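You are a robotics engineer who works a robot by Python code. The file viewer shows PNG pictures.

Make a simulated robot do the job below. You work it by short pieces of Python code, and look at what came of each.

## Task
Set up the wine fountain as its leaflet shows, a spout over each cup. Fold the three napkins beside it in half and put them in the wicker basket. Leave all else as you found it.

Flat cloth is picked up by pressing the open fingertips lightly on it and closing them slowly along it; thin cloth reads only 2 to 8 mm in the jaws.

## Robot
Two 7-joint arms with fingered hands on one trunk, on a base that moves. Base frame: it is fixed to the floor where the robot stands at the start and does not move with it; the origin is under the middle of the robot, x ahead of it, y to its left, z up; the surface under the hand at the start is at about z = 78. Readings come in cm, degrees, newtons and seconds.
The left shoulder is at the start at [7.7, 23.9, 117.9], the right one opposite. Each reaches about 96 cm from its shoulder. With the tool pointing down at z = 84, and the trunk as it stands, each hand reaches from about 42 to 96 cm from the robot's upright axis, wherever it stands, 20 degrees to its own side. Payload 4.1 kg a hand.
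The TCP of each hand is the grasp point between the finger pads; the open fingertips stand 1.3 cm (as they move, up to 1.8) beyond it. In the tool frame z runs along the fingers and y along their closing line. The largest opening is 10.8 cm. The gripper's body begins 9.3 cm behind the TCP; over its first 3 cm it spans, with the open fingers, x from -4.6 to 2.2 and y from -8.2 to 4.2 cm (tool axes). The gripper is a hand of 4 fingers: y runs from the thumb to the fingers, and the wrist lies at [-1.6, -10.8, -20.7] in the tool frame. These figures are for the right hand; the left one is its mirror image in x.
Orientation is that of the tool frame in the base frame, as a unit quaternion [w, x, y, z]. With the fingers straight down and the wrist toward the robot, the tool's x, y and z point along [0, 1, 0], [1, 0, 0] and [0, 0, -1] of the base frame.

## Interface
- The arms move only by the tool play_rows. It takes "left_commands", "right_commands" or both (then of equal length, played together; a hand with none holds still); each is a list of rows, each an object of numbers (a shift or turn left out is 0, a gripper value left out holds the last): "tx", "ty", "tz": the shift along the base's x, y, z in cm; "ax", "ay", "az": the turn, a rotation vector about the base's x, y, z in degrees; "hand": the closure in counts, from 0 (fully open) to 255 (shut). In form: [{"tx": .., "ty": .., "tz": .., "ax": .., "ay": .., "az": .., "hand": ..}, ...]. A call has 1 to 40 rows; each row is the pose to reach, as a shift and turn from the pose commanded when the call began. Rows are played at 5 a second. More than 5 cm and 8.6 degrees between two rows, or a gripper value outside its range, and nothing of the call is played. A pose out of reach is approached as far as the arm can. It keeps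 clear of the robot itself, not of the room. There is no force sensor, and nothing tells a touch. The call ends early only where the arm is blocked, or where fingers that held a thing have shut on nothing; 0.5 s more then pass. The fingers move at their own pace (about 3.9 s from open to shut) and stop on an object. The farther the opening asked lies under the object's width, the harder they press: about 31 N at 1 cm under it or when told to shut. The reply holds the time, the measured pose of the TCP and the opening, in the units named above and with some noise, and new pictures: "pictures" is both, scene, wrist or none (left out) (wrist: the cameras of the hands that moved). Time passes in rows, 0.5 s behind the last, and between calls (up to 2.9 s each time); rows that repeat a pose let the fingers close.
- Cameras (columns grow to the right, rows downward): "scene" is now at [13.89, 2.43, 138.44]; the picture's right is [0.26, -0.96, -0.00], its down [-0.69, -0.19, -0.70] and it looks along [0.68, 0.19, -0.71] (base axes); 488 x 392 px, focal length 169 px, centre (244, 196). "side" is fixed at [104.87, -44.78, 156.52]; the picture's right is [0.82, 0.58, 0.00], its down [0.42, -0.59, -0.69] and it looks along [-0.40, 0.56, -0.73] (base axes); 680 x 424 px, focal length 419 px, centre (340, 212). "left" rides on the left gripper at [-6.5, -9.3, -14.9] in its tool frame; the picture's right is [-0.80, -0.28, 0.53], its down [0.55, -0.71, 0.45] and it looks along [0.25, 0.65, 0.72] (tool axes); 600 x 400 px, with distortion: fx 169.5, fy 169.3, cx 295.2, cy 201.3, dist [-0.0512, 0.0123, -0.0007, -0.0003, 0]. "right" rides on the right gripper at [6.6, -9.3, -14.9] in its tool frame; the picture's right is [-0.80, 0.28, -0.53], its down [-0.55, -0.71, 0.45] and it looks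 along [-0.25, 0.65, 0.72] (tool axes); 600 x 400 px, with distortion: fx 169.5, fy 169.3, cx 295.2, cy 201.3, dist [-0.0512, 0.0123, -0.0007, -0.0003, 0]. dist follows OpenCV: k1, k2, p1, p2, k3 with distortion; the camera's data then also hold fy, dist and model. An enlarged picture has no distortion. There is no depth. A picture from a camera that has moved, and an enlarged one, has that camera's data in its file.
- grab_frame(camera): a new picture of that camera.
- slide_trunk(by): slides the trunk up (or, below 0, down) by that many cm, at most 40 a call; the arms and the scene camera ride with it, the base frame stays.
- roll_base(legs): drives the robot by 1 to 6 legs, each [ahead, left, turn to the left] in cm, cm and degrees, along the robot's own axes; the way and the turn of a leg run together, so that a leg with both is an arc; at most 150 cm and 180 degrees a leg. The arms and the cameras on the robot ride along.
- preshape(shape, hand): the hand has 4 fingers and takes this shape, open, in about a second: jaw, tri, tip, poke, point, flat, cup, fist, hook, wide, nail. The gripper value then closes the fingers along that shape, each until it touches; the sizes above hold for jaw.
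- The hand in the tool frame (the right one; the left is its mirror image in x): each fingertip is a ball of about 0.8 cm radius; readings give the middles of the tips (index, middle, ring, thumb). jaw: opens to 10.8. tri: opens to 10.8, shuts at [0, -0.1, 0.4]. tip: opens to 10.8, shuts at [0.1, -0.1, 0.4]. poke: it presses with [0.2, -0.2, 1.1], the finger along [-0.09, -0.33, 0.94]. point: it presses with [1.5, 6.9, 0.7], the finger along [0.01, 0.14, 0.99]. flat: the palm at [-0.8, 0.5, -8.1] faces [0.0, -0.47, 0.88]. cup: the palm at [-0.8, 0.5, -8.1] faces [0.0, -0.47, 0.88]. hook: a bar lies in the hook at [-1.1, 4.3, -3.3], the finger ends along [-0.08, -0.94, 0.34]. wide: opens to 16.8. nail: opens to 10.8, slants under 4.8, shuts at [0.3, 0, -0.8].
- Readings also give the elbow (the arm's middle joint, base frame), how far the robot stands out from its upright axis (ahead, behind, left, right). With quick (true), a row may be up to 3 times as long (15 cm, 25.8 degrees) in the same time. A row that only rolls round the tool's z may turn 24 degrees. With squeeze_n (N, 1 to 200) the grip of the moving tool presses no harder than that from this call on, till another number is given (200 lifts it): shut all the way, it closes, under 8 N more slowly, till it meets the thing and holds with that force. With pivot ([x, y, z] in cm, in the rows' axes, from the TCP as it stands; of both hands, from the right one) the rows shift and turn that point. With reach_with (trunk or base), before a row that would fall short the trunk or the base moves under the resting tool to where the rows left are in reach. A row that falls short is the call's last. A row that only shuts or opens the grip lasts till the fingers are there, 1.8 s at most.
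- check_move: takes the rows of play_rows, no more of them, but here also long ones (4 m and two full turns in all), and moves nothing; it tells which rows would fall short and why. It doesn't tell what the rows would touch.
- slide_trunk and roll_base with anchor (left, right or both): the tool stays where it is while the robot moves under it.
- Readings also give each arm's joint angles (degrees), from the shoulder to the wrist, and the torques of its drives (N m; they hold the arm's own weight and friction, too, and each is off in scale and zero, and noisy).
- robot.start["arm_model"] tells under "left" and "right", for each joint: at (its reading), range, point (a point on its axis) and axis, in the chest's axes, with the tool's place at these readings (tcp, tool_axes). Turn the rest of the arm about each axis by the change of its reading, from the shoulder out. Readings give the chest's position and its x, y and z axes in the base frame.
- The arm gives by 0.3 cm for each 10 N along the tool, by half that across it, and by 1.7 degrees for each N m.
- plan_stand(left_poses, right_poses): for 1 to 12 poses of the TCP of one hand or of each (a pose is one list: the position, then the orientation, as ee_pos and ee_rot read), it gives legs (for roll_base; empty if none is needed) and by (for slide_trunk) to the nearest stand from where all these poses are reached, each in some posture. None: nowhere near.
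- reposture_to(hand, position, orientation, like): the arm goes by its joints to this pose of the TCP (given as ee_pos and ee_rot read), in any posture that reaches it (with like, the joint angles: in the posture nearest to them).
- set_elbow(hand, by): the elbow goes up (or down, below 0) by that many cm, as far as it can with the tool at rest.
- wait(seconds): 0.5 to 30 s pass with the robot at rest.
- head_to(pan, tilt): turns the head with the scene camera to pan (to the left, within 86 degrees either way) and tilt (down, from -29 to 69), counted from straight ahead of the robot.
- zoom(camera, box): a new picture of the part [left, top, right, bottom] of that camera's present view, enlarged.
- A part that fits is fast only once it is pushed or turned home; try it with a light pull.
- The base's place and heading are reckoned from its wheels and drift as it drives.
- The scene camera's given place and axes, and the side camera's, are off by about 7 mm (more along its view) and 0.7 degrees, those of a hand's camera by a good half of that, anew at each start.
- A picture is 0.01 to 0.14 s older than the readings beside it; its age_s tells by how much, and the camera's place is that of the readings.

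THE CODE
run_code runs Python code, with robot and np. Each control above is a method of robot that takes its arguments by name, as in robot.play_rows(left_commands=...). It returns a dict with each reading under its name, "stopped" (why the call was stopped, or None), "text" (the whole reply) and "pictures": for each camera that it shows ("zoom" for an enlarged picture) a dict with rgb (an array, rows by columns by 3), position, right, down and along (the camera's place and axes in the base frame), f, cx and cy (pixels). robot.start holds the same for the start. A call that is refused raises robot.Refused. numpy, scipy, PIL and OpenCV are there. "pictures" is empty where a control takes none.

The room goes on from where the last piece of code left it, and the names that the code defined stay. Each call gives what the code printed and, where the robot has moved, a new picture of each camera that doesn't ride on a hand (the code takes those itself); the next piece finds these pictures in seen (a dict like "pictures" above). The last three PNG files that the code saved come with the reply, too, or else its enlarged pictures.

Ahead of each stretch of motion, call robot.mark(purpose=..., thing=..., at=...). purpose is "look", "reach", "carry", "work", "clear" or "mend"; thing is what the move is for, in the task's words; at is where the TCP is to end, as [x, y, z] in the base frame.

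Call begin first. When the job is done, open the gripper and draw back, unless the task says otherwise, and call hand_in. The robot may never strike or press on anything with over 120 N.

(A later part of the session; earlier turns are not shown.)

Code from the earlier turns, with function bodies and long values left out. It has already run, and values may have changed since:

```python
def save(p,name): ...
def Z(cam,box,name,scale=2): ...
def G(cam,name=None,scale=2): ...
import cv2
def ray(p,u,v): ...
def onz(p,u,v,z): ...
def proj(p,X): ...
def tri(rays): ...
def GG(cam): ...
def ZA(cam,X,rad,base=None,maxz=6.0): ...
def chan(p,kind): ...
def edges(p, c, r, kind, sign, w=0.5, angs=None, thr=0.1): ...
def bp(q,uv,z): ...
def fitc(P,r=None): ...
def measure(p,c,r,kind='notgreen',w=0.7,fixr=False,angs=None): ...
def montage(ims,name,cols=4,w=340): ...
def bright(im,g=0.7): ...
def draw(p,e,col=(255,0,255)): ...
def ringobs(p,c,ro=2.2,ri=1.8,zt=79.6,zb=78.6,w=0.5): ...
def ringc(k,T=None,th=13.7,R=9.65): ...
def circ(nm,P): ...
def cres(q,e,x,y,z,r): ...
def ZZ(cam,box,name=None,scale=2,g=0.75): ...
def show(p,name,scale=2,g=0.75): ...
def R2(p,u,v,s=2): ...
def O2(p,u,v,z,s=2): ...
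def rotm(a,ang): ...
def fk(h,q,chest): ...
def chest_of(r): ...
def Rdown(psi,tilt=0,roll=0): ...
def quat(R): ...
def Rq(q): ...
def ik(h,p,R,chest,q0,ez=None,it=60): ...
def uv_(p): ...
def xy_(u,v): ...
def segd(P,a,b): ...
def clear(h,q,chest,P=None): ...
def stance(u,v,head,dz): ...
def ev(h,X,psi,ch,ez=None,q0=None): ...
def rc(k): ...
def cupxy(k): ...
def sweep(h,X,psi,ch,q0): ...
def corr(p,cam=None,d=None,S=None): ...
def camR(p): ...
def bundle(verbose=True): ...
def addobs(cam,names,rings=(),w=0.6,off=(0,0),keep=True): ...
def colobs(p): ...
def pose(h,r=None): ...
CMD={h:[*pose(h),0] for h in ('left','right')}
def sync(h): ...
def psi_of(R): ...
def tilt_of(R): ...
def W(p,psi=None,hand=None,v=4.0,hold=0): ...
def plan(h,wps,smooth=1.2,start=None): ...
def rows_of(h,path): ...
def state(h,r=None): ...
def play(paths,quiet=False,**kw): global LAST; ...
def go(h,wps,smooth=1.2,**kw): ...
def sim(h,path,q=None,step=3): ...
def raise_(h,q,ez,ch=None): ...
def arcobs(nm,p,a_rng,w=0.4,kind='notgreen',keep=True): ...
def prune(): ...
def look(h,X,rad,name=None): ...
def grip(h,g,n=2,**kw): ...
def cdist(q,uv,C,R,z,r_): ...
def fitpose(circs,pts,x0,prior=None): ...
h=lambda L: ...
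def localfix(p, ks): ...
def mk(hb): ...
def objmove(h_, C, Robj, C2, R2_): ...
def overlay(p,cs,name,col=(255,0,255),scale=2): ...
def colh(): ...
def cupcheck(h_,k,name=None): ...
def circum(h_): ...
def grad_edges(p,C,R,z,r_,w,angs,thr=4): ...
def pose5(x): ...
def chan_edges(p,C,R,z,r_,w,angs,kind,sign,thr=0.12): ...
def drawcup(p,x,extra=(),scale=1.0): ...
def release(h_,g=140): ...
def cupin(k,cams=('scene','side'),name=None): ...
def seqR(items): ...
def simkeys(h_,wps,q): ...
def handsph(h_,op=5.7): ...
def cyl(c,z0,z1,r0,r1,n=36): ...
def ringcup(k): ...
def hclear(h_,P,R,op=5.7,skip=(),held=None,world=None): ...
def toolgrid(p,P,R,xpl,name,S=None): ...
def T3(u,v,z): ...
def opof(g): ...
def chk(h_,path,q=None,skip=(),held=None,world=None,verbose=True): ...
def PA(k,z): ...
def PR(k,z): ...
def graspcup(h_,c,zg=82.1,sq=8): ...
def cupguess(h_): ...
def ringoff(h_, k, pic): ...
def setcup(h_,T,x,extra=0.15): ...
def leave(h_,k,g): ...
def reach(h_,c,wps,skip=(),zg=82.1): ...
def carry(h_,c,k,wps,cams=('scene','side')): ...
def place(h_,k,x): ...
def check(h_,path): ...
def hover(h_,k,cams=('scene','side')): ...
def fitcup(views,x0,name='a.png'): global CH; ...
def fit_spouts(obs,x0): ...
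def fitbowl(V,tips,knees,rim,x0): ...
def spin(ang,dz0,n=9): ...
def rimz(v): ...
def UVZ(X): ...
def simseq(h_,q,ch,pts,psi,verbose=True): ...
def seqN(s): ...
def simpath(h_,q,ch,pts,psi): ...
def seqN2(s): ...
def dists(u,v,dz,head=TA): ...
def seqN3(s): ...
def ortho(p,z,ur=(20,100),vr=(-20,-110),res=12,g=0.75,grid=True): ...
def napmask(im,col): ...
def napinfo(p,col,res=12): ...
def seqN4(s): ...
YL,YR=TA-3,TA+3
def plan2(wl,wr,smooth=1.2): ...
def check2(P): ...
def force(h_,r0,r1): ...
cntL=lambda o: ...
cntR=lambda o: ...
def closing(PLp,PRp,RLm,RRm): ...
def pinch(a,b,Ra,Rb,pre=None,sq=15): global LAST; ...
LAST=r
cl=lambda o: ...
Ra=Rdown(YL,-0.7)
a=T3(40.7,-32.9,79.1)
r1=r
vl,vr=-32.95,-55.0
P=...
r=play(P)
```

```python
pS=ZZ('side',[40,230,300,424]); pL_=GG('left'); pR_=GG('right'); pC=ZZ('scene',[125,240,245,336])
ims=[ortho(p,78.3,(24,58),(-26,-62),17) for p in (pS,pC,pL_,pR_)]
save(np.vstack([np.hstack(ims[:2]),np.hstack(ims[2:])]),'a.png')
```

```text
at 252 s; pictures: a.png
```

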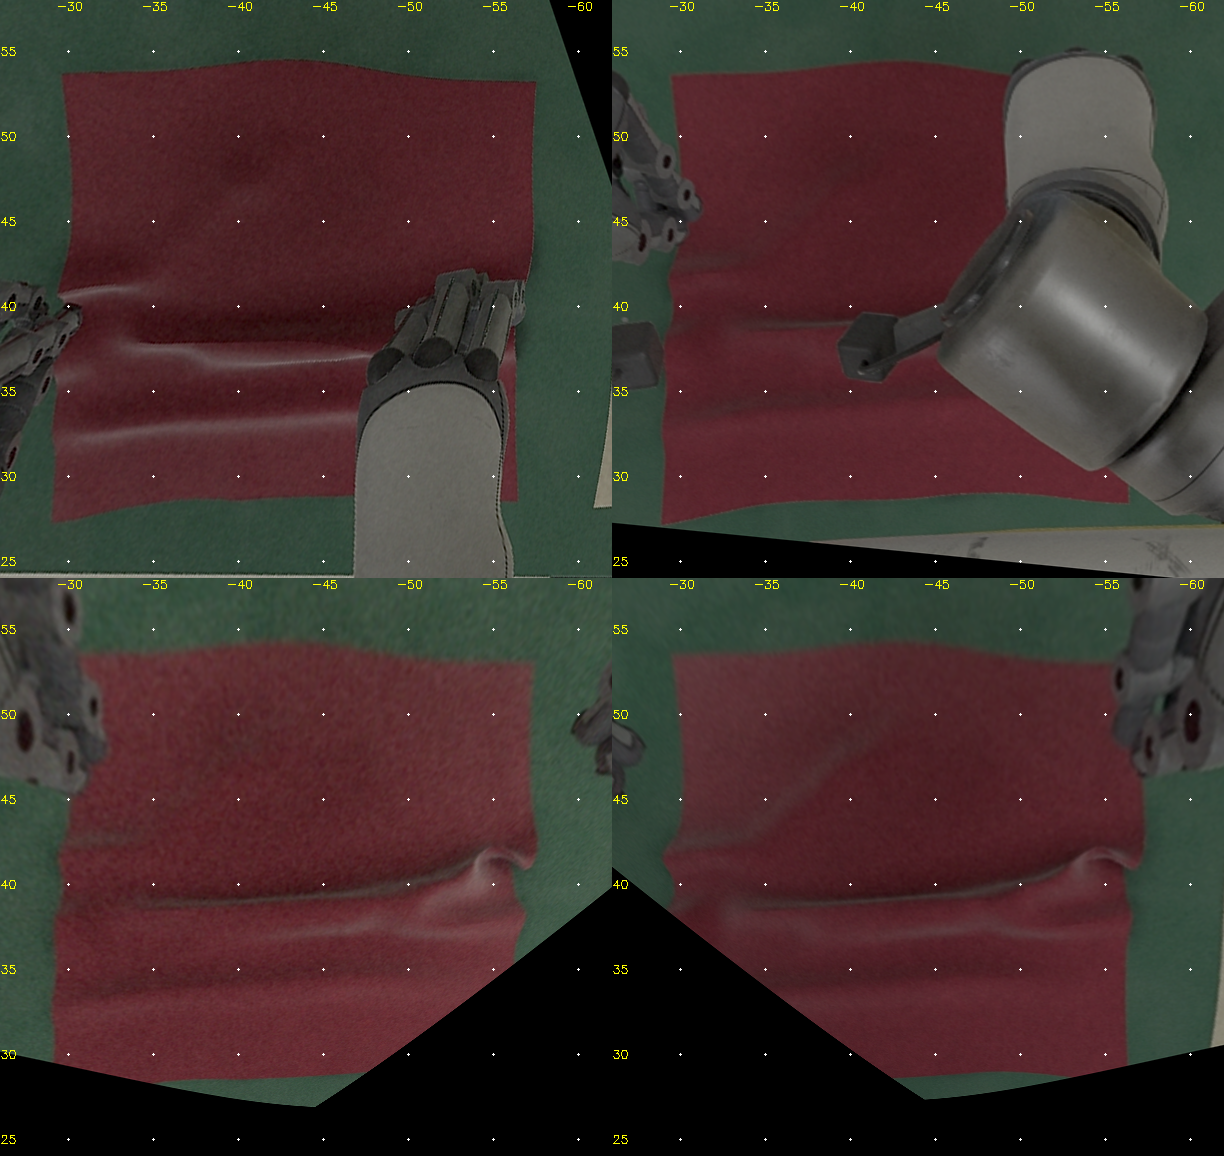

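```python
cl=lambda o:(10.5-o)/0.0400
cr=lambda o:183+(4.82-o)/0.066
def gather(ufL,vL,oL,ufR,vR,oR,z,o_end=2.4,n=8,Ra=None,Rb=None):
    P={'left':[],'right':[]}
    for i in range(1,n+1):
        for h_,uf,v,o0,c,R in (('left',ufL,vL,oL,cl,Ra),('right',ufR,vR,oR,cr,Rb)):
            o=o0+(o_end-o0)*i/n; P[h_].append((T3(uf-(o+1.6)/2,v,z),R,c(o)))
    return P
Ra,Rb=Rdown(YL,-1.2),Rdown(YR,-2.2); z=79.15
vl,vr=-32.7,-53.9
robot.mark(purpose='mend',thing='red napkin',at=[float(x) for x in T3(43.2,vr,z)])
P=plan2([W(T3(40.5,vl,81.5),Ra,v=0.62),W(T3(40.5,vl,80.3),v=0.6)],[W(T3(40.65,vr,81.5),Rb,v=0.62),W(T3(40.65,vr,80.3),v=0.6)])
P={'left':[(p,R,cl(6.4)) for p,R,g in P['left']],'right':[(p,R,cr(5.1)) for p,R,g in P['right']]}
r=play(P); r1=r
r=play({'left':[(T3(40.5,vl,zz),Ra,cl(6.4)) for zz in (79.6,z)],'right':[(T3(40.65,vr,zz),Rb,cr(5.1)) for zz in (79.6,z)]})
for h_ in ('left','right'): print(force(h_,r1,r))
ZZ('right',[0,20,360,260],'a.png'); ZZ('left',[240,20,600,260],'b.png'); save(ortho(ZZ('side',[40,230,300,424]),78.3,(22,62),(-24,-64),24),'c.png')
```

```text
left t 255.1 pos [ 48.17 -19.76  80.26] err [ 0.02  0.01 -0.04] psi 13.4 tilt [ 0.04 -1.06] open 6.47 
   q [-5.3, 71.7, -70.8, 123.7, -32.4, -49.8, 100.6] elbow uvz [16. -6.] 119.0 clr [27. 22. 22. 25. 22. 33.] 
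   tau [2.71, 11.95, 3.54, 5.89, -1.15, -0.15, -0.22] tips [[-0.78, 4.0, 0.44], [0.99, 4.01, 0.36], [2.74, 3.93, -0.06], [0.42, -4.01, 0.31]] stopped None
right t 255.1 pos [ 54.33 -40.05  80.29] err [-0.02 -0.01 -0.01] psi 19.5 tilt [ 0.61 -2.12] open 4.98 
   q [54.3, 1.7, -121.1, 109.5, 11.4, -102.5, 136.8] elbow uvz [ 48. -83.] 109.5 clr [72. 65. 49. 47. 47. 42.] 
   tau [11.41, -2.73, 6.48, 5.47, -1.46, -0.59, -0.04] tips [[0.91, 3.28, 0.46], [-1.05, 3.24, 0.44], [-2.7, 3.28, -0.01], [-0.28, -3.29, 0.3]] stopped None
left t 255.9 pos [ 48.17 -19.81  79.27] err [ 0.02 -0.04  0.12] psi 13.4 tilt [ 0.11 -0.97] open 6.44 
   q [-4.7, 70.7, -71.6, 121.8, -33.0, -49.2, 101.3] elbow uvz [16. -6.] 118.4 clr [27. 22. 21. 24. 22. 33.] 
   tau [2.84, 10.95, 2.87, 4.82, -0.66, -0.05, -0.22] tips [[-0.78, 4.0, 0.44], [1.0, 3.84, 0.42], [2.74, 3.93, -0.06], [0.39, -4.07, 0.33]] stopped None
right t 255.9 pos [ 54.33 -40.08  79.39] err [-0.02 -0.04  0.24] psi 19.6 tilt [ 0.56 -1.8 ] open 4.98 
   q [54.3, 1.4, -122.0, 108.1, 11.6, -101.0, 137.4] elbow uvz [ 48. -83.] 109.5 clr [72. 65. 49. 46. 47. 42.] 
   tau [10.44, -1.67, 4.78, 2.94, -0.69, 0.03, -0.01] tips [[0.91, 3.28, 0.46], [-1.05, 3.24, 0.44], [-2.7, 3.28, -0.01], [-0.28, -3.29, 0.3]] stopped None
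[ 2.  -0.9 -6.1]
[ 2.4  2.2 -9.6]
at 256 s; pictures: scene, side, a.png, b.png, c.png
```

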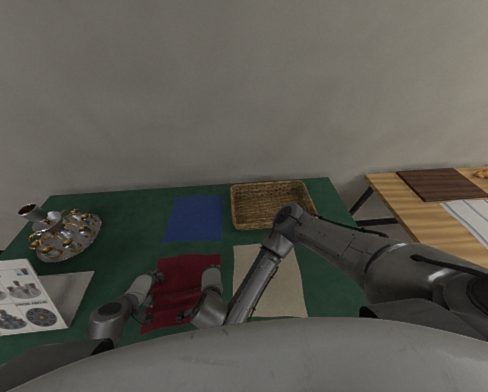

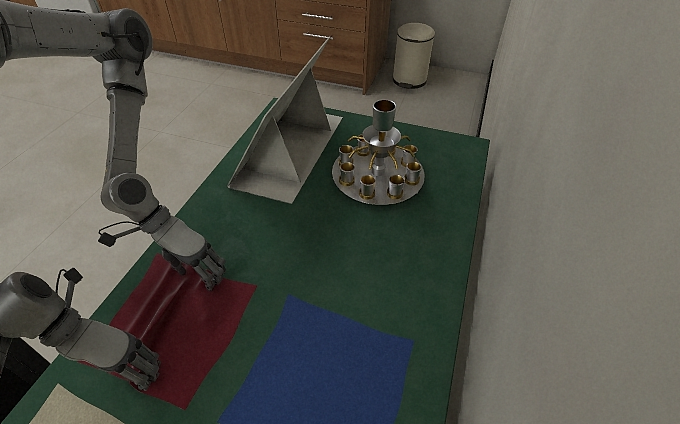

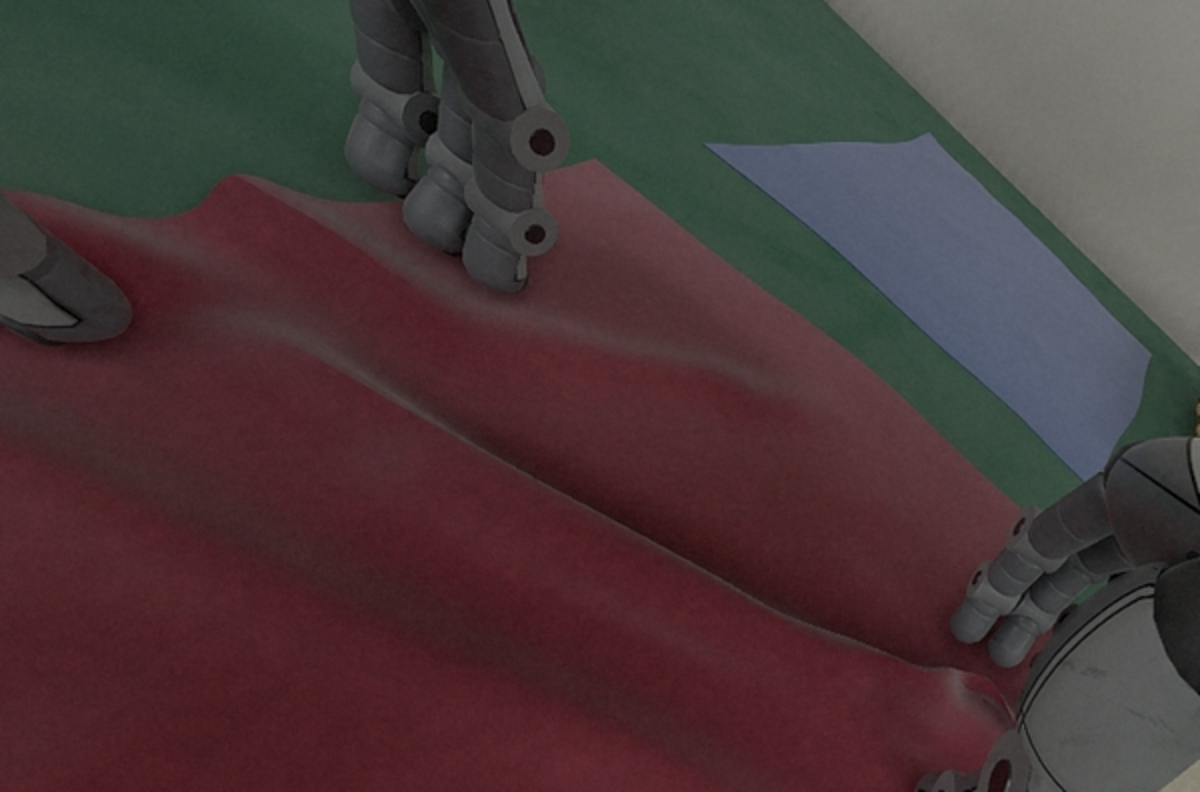

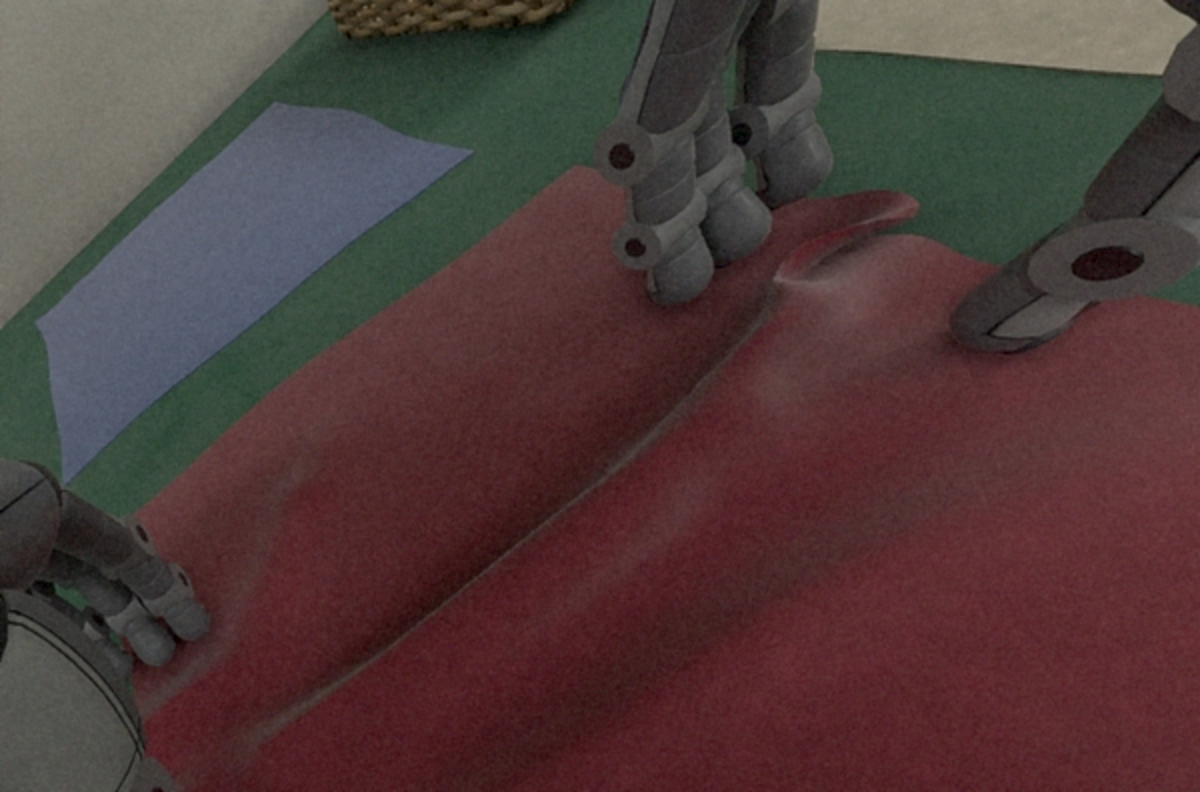

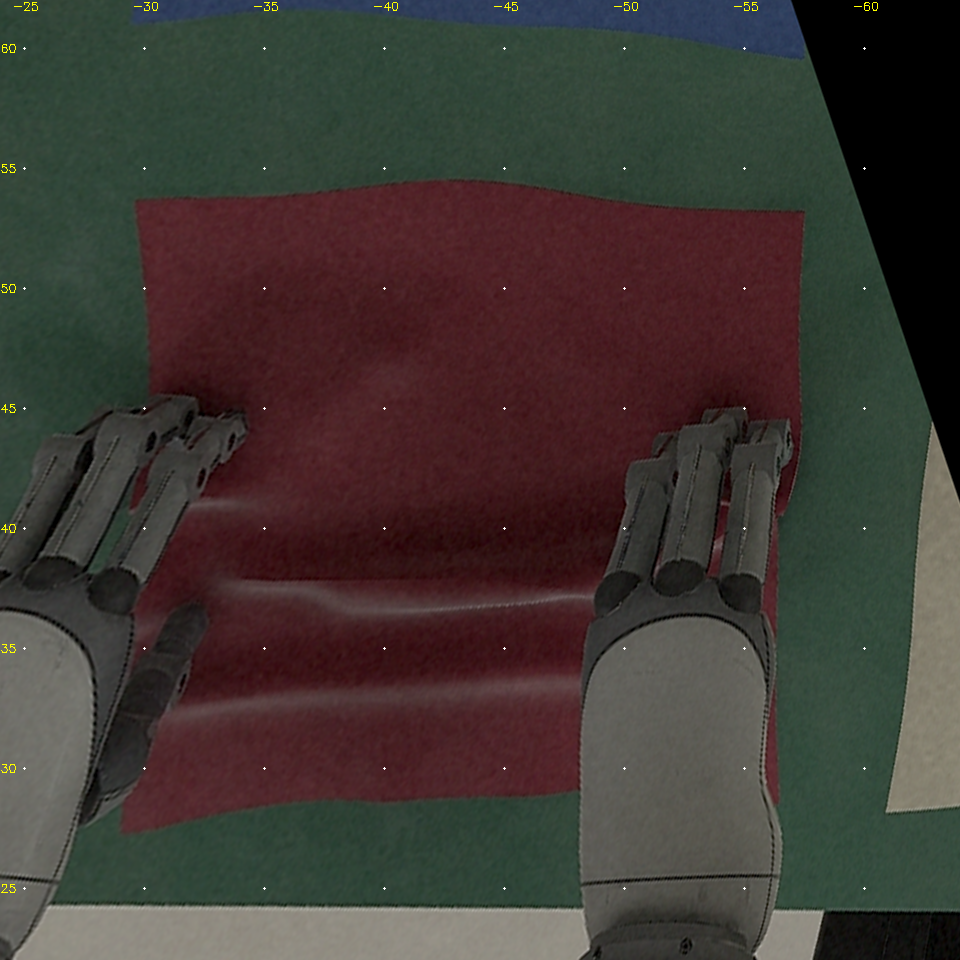

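```python
Rb=Rdown(YR,-1.8)
P=gather(44.5,vl,6.4,43.95,vr,5.0,79.15,Ra=Ra,Rb=Rb)
r=play(P,squeeze_n=15)
if r['stopped']: sync('left'); sync('right')
for h_ in ('left','right'): print(force(h_,r1,r),UVZ(pose(h_)[0]))
ZZ('right',[0,20,360,260],'a.png'); ZZ('left',[240,20,600,260],'b.png'); save(ortho(ZZ('side',[40,230,300,424]),78.3,(22,62),(-24,-64),24),'c.png')
```

```text
left t 257.9 pos [ 50.04 -19.17  79.13] err [-0.03  0.03 -0.02] psi 13.4 tilt [ 0.11 -0.97] open 2.31 
   q [-2.5, 70.1, -71.1, 121.0, -30.1, -48.7, 99.8] elbow uvz [17. -6.] 118.0 clr [26. 20. 20. 24. 22. 32.] 
   tau [3.36, 11.5, 4.23, 5.66, -1.05, -0.17, -0.21] tips [[-0.81, 0.88, 0.03], [0.92, 1.49, 0.23], [2.72, 1.51, 0.0], [-0.21, -0.79, -0.23]] stopped None
right t 257.9 pos [ 55.62 -39.66  79.18] err [0.02 0.01 0.03] psi 19.6 tilt [ 0.46 -1.73] open 1.75 
   q [54.9, 2.2, -121.2, 107.2, 11.7, -99.3, 136.4] elbow uvz [ 48. -83.] 109.8 clr [72. 65. 48. 46. 47. 41.] 
   tau [12.24, -1.7, 6.01, 4.99, -1.33, -0.59, 0.02] tips [[0.73, 1.21, 0.36], [-1.02, 1.59, 0.37], [-2.65, 1.41, 0.05], [0.11, -0.62, -0.01]] stopped None
[ 2.1 -0.4 -2.3] [ 42.5 -32.7  79.1]
[ 1.5  0.2 -2. ] [ 42.  -53.9  79.2]
at 259 s; pictures: scene, side, a.png, b.png, c.png
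```

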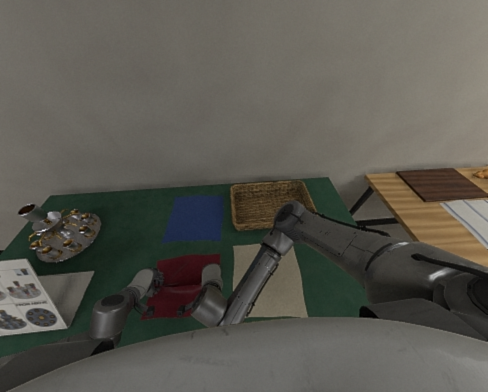

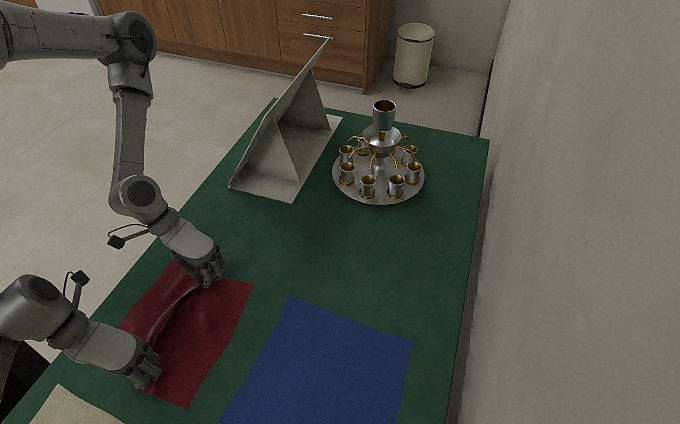

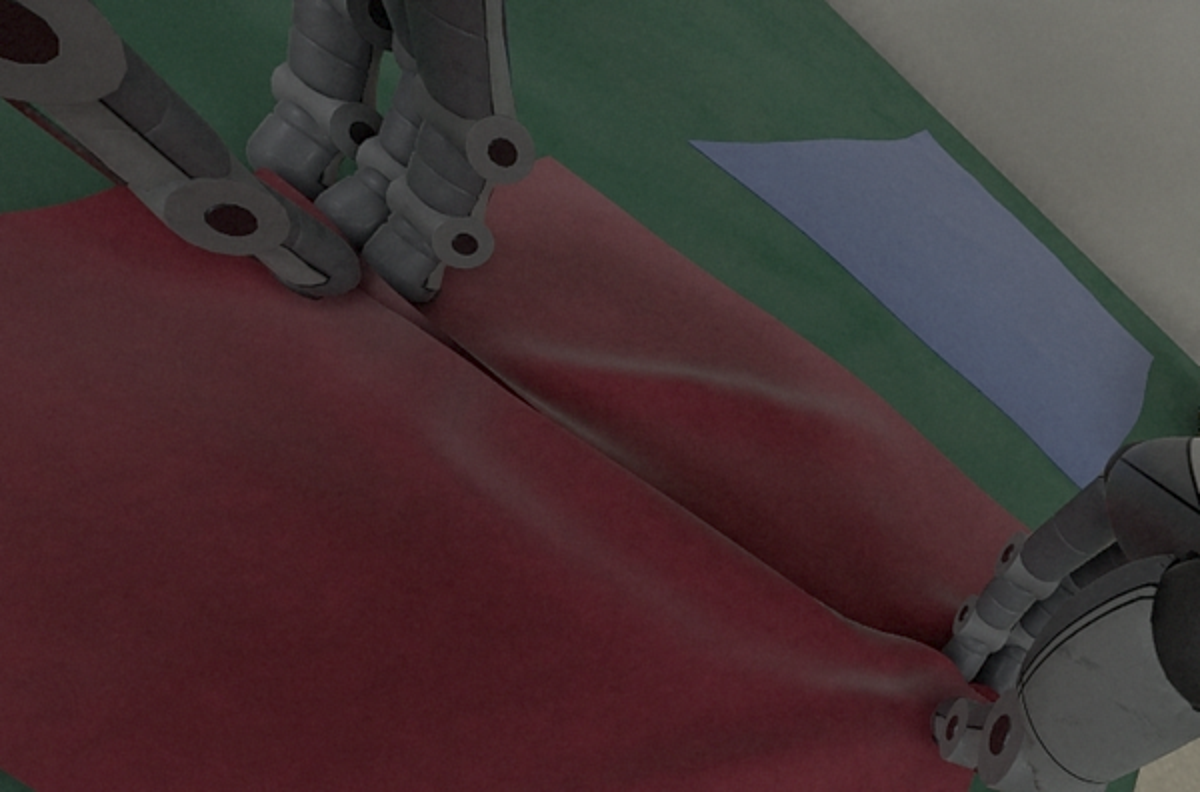

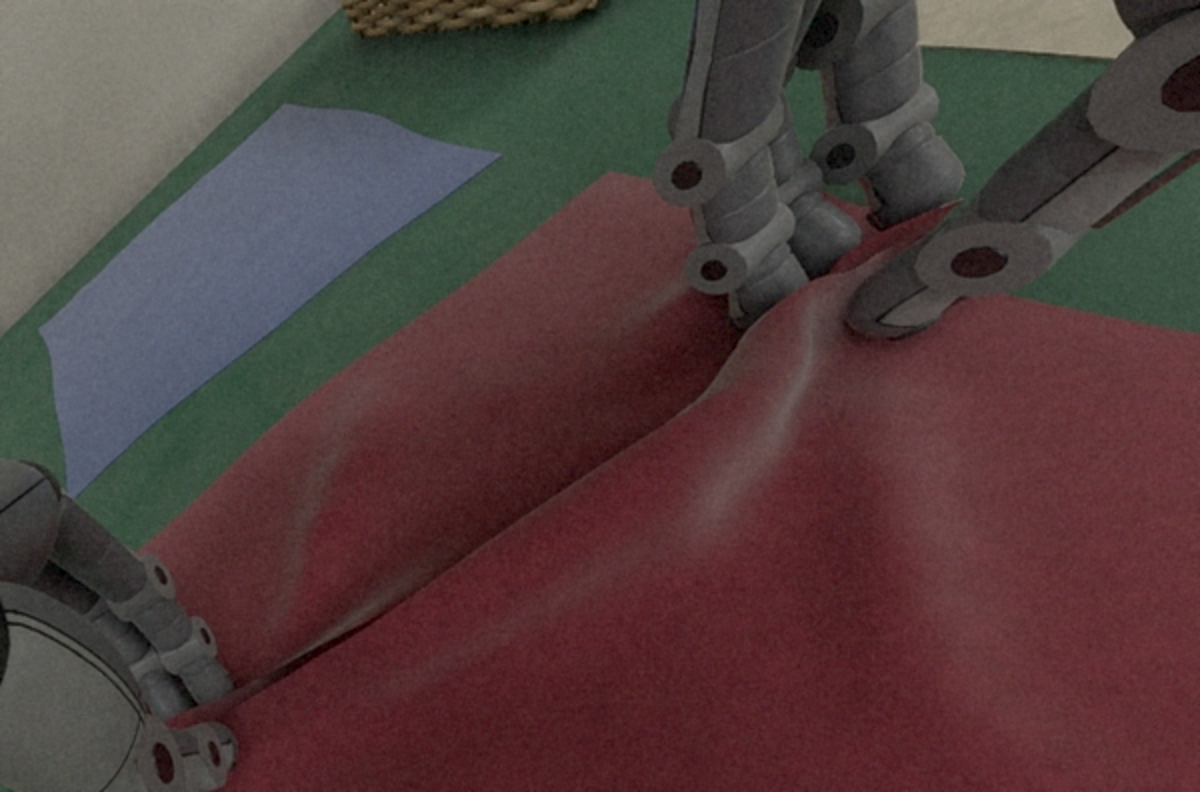

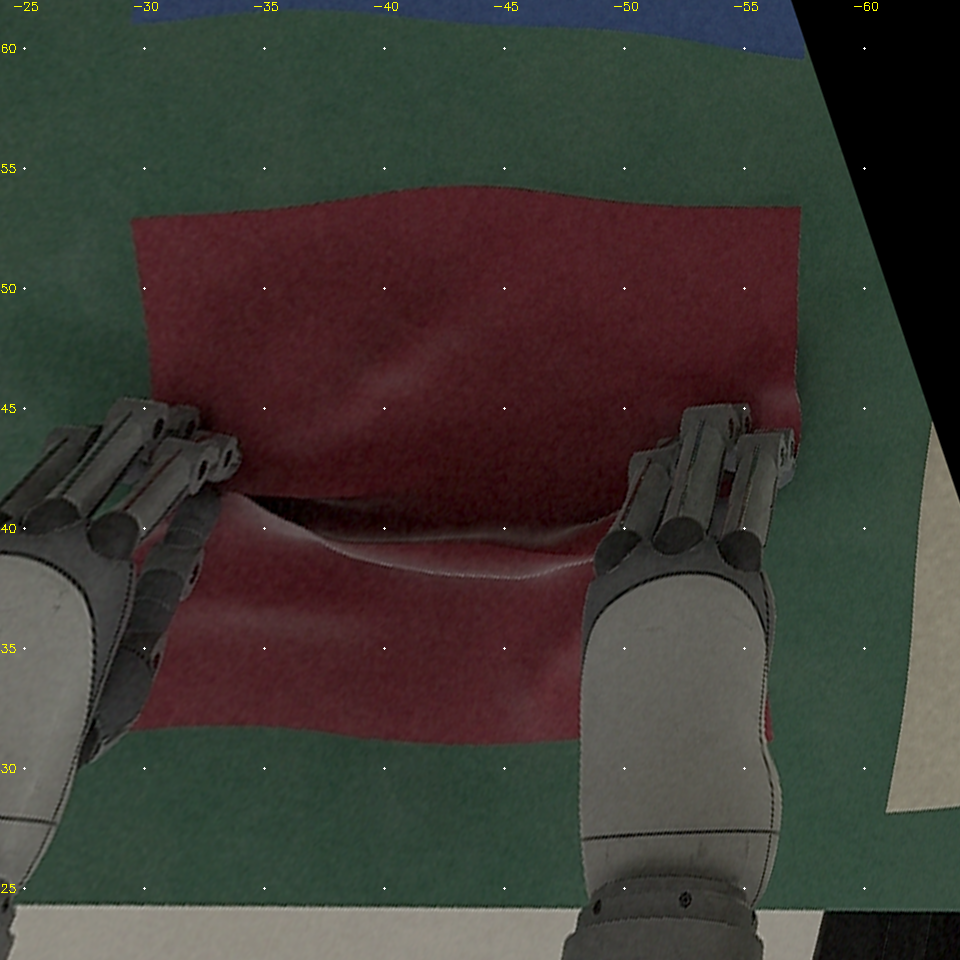

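```python
ZZ('right',[60,50,170,123],'a.png'); ZZ('left',[445,55,555,128],'b.png'); 
z1=ZZ('right',[240,190,340,257]); z2=ZZ('left',[255,190,355,257]); z3=ZZ('side',[150,240,263,311]); z4=ZZ('side',[100,330,213,401])
rs=lambda p:cv2.resize(bright(p['rgb'],0.6),(640,420))
save(np.vstack([np.hstack([rs(z1),rs(z2)]),np.hstack([rs(z3),rs(z4)])]),'c.png')
```

```text
at 259 s; pictures: a.png, b.png, c.png
```

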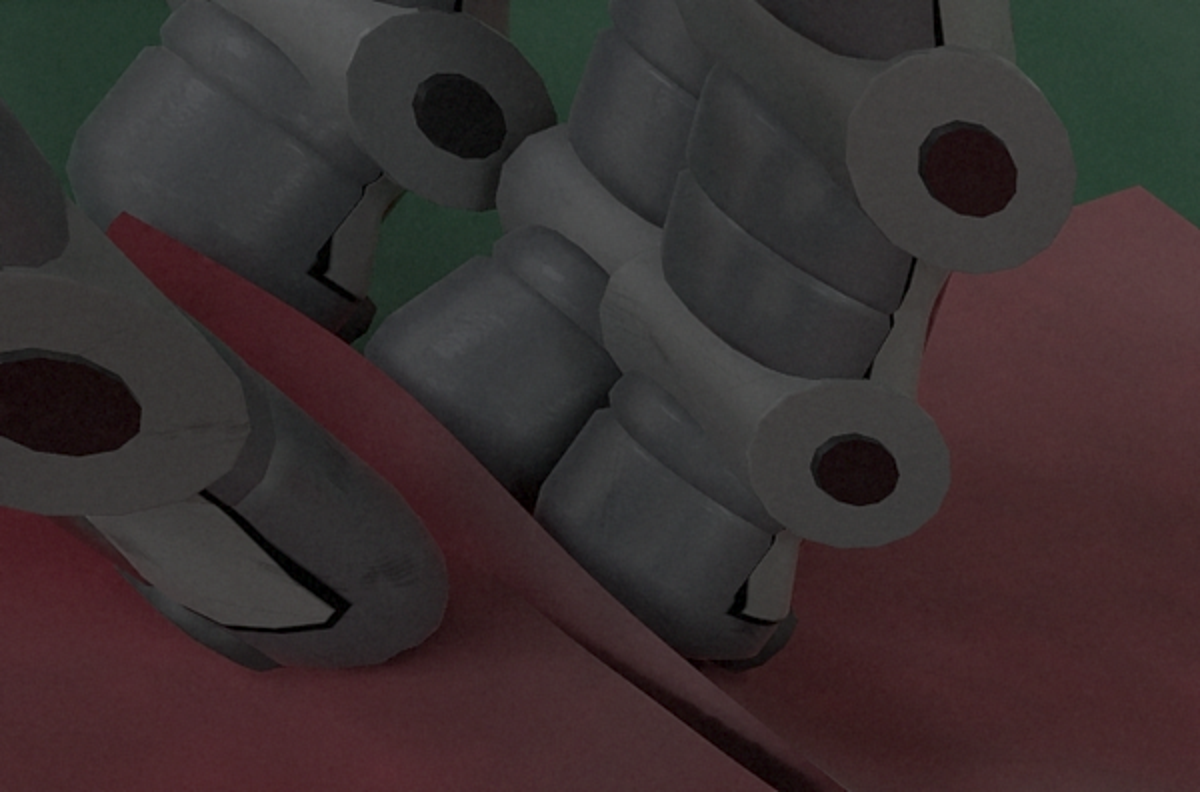

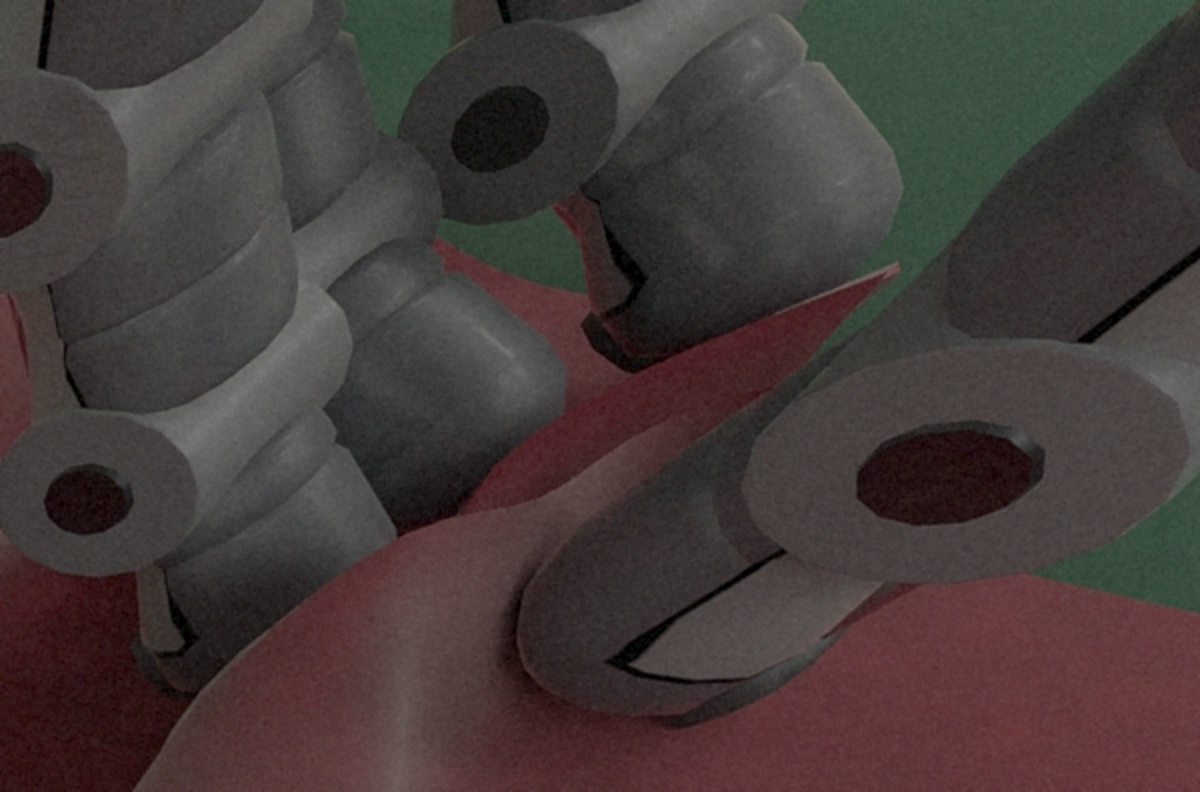

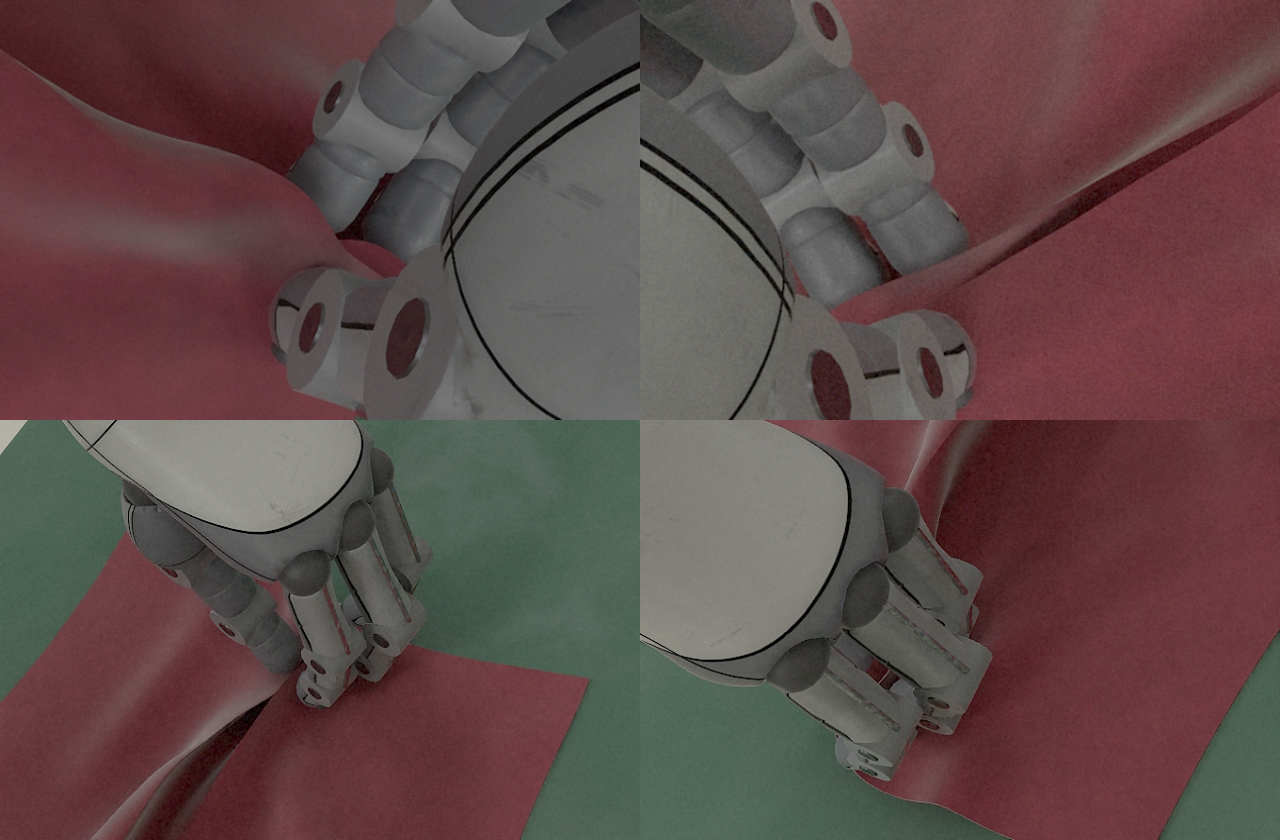

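```python
a=T3(42.6,vl,79.0); b=T3(42.1,vr,79.05)
r=pinch(a,b,Ra,Rb,sq=6)
for h_ in ('left','right'): print(force(h_,r1,r),UVZ(pose(h_)[0]))
ZZ('right',[60,50,170,123],'a.png'); ZZ('left',[445,55,555,128],'b.png')
```

```text
left t 259.8 pos [ 50.09 -19.18  79.21] err [-0.08 -0.01  0.21] psi 13.4 tilt [ 0.11 -0.97] open 0.76 
   q [-2.4, 70.1, -71.1, 121.1, -29.7, -48.7, 99.6] elbow uvz [17. -6.] 118.0 clr [26. 20. 20. 24. 22. 32.] 
   tau [2.73, 11.06, 3.28, 4.69, -0.64, 0.04, -0.22] tips [[-0.76, 0.61, 0.3], [1.02, 0.72, 0.31], [2.67, 0.48, 0.09], [-0.07, -1.1, 0.22]] stopped None
right t 259.8 pos [ 55.63 -39.69  79.24] err [-0.11 -0.06  0.19] psi 19.7 tilt [ 0.44 -1.57] open 1.22 
   q [55.0, 2.4, -121.0, 107.3, 11.8, -99.0, 136.3] elbow uvz [ 48. -83.] 109.9 clr [72. 65. 48. 46. 47. 41.] 
   tau [12.34, -1.28, 5.97, 3.6, -1.14, -0.6, 0.14] tips [[0.83, 0.97, 0.3], [-1.0, 1.4, 0.43], [-2.72, 0.94, -0.02], [0.08, -0.84, 0.19]] stopped None
[ 2.4 -1.1 -6.5] [ 42.5 -32.7  79.2]
[ 3.4  1.1 -5.1] [ 42.  -53.9  79.2]
at 260 s; pictures: scene, side, a.png, b.png
```

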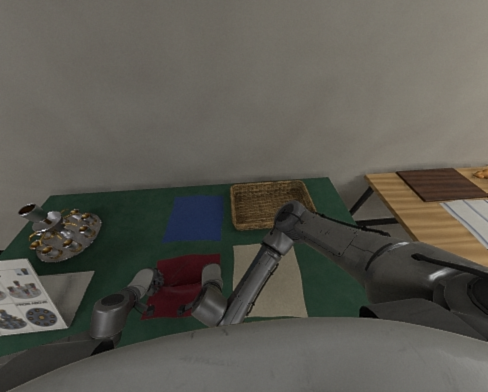

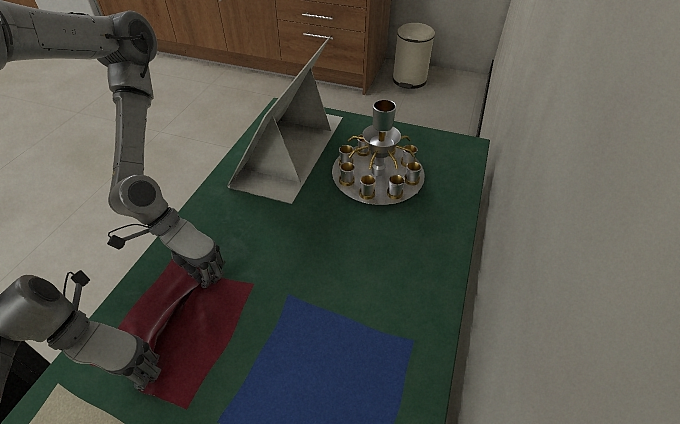

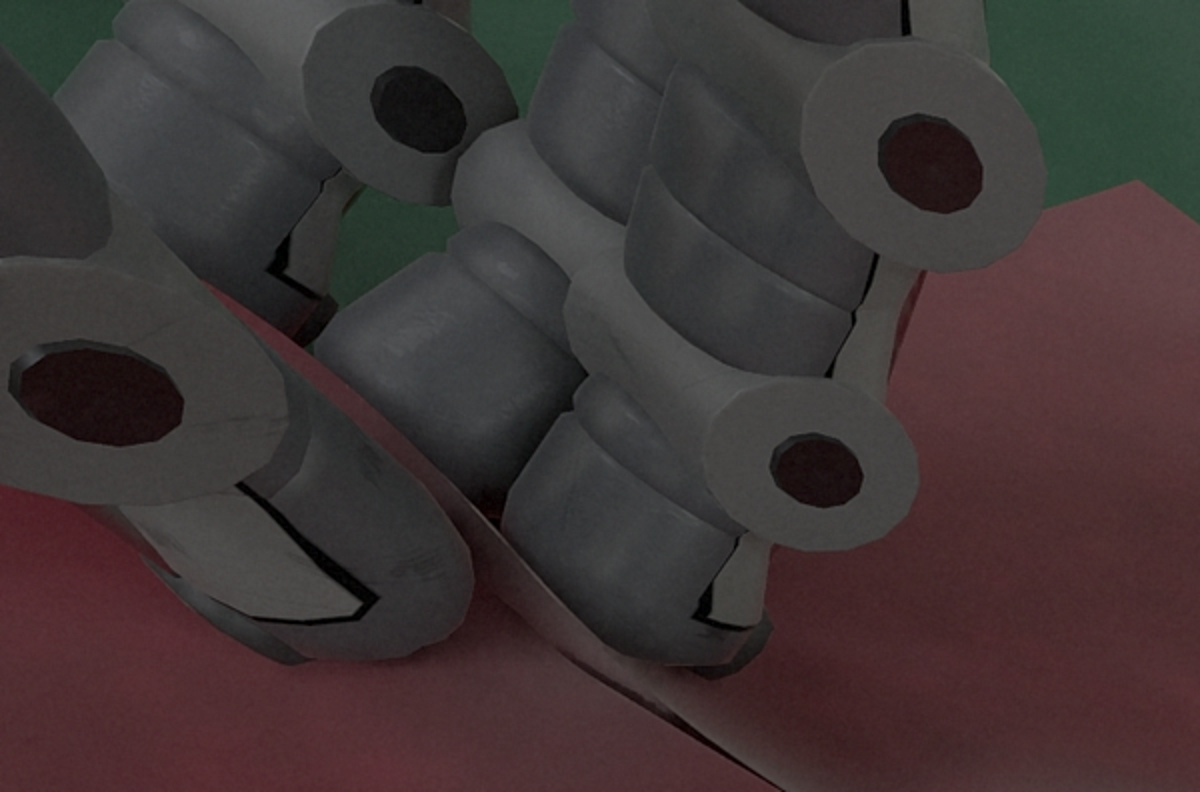

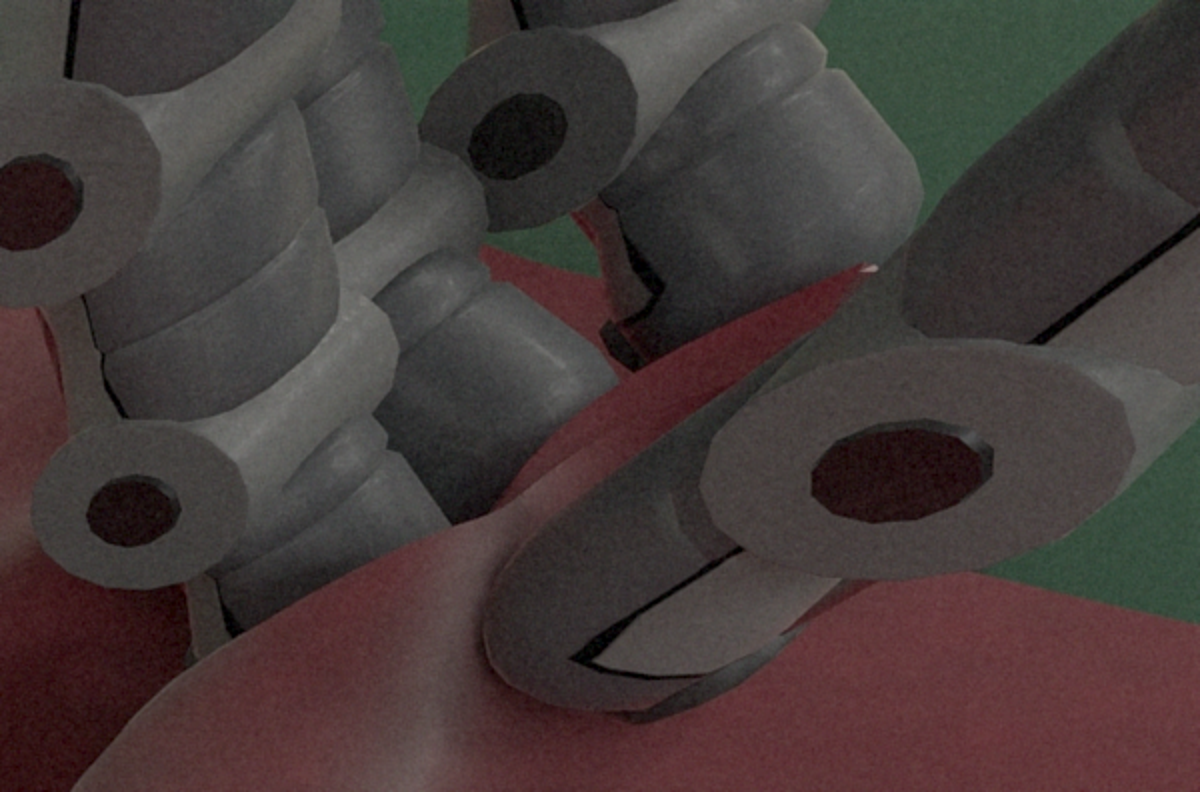

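```python
robot.mark(purpose='work',thing='red napkin',at=[float(x) for x in T3(44,vr,86)])
P=plan2([W(T3(42.55,vl,80.2),v=0.5),W(T3(42.8,vl,82),v=1.0),W(T3(44,vl,85.5),v=1.6)],[W(T3(42.05,vr,80.2),v=0.5),W(T3(42.5,vr,82),v=1.0),W(T3(44,vr,85.5),v=1.6)])
r=play(P,squeeze_n=8)
if r['stopped']: sync('left'); sync('right')
show(GG('right'),'a.png'); show(GG('left'),'b.png'); ZZ('side',[40,200,340,424],'c.png')
```

```text
left t 262.2 pos [ 51.5  -18.74  85.54] err [-0.01  0.03  0.04] psi 13.4 tilt [ 0.63 -1.23] open 0.07 
   q [0.6, 76.6, -70.9, 131.8, -23.8, -53.7, 96.8] elbow uvz [19. -5.] 122.1 clr [27. 21. 21. 25. 22. 33.] 
   tau [4.74, 11.98, 4.37, 5.87, -1.14, -0.17, -0.24] tips [[-0.95, 0.36, 0.4], [0.98, 0.48, 0.45], [2.7, 0.12, 0.12], [-0.13, -0.91, 0.16]] stopped None
right t 262.2 pos [ 57.58 -39.14  85.51] err [ 0.02 -0.06  0.01] psi 19.6 tilt [ 0.46 -1.73] open 0.63 
   q [59.5, 5.2, -114.7, 116.1, 15.5, -104.3, 133.4] elbow uvz [ 51. -84.] 112.7 clr [73. 65. 49. 47. 47. 42.] 
   tau [12.81, -0.73, 6.93, 3.71, -1.49, -0.59, 0.01] tips [[0.81, 0.88, 0.41], [-0.9, 1.1, 0.3], [-2.75, 0.62, -0.02], [0.14, -0.76, 0.24]] stopped None
at 262 s; pictures: scene, side, a.png, b.png, c.png
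```

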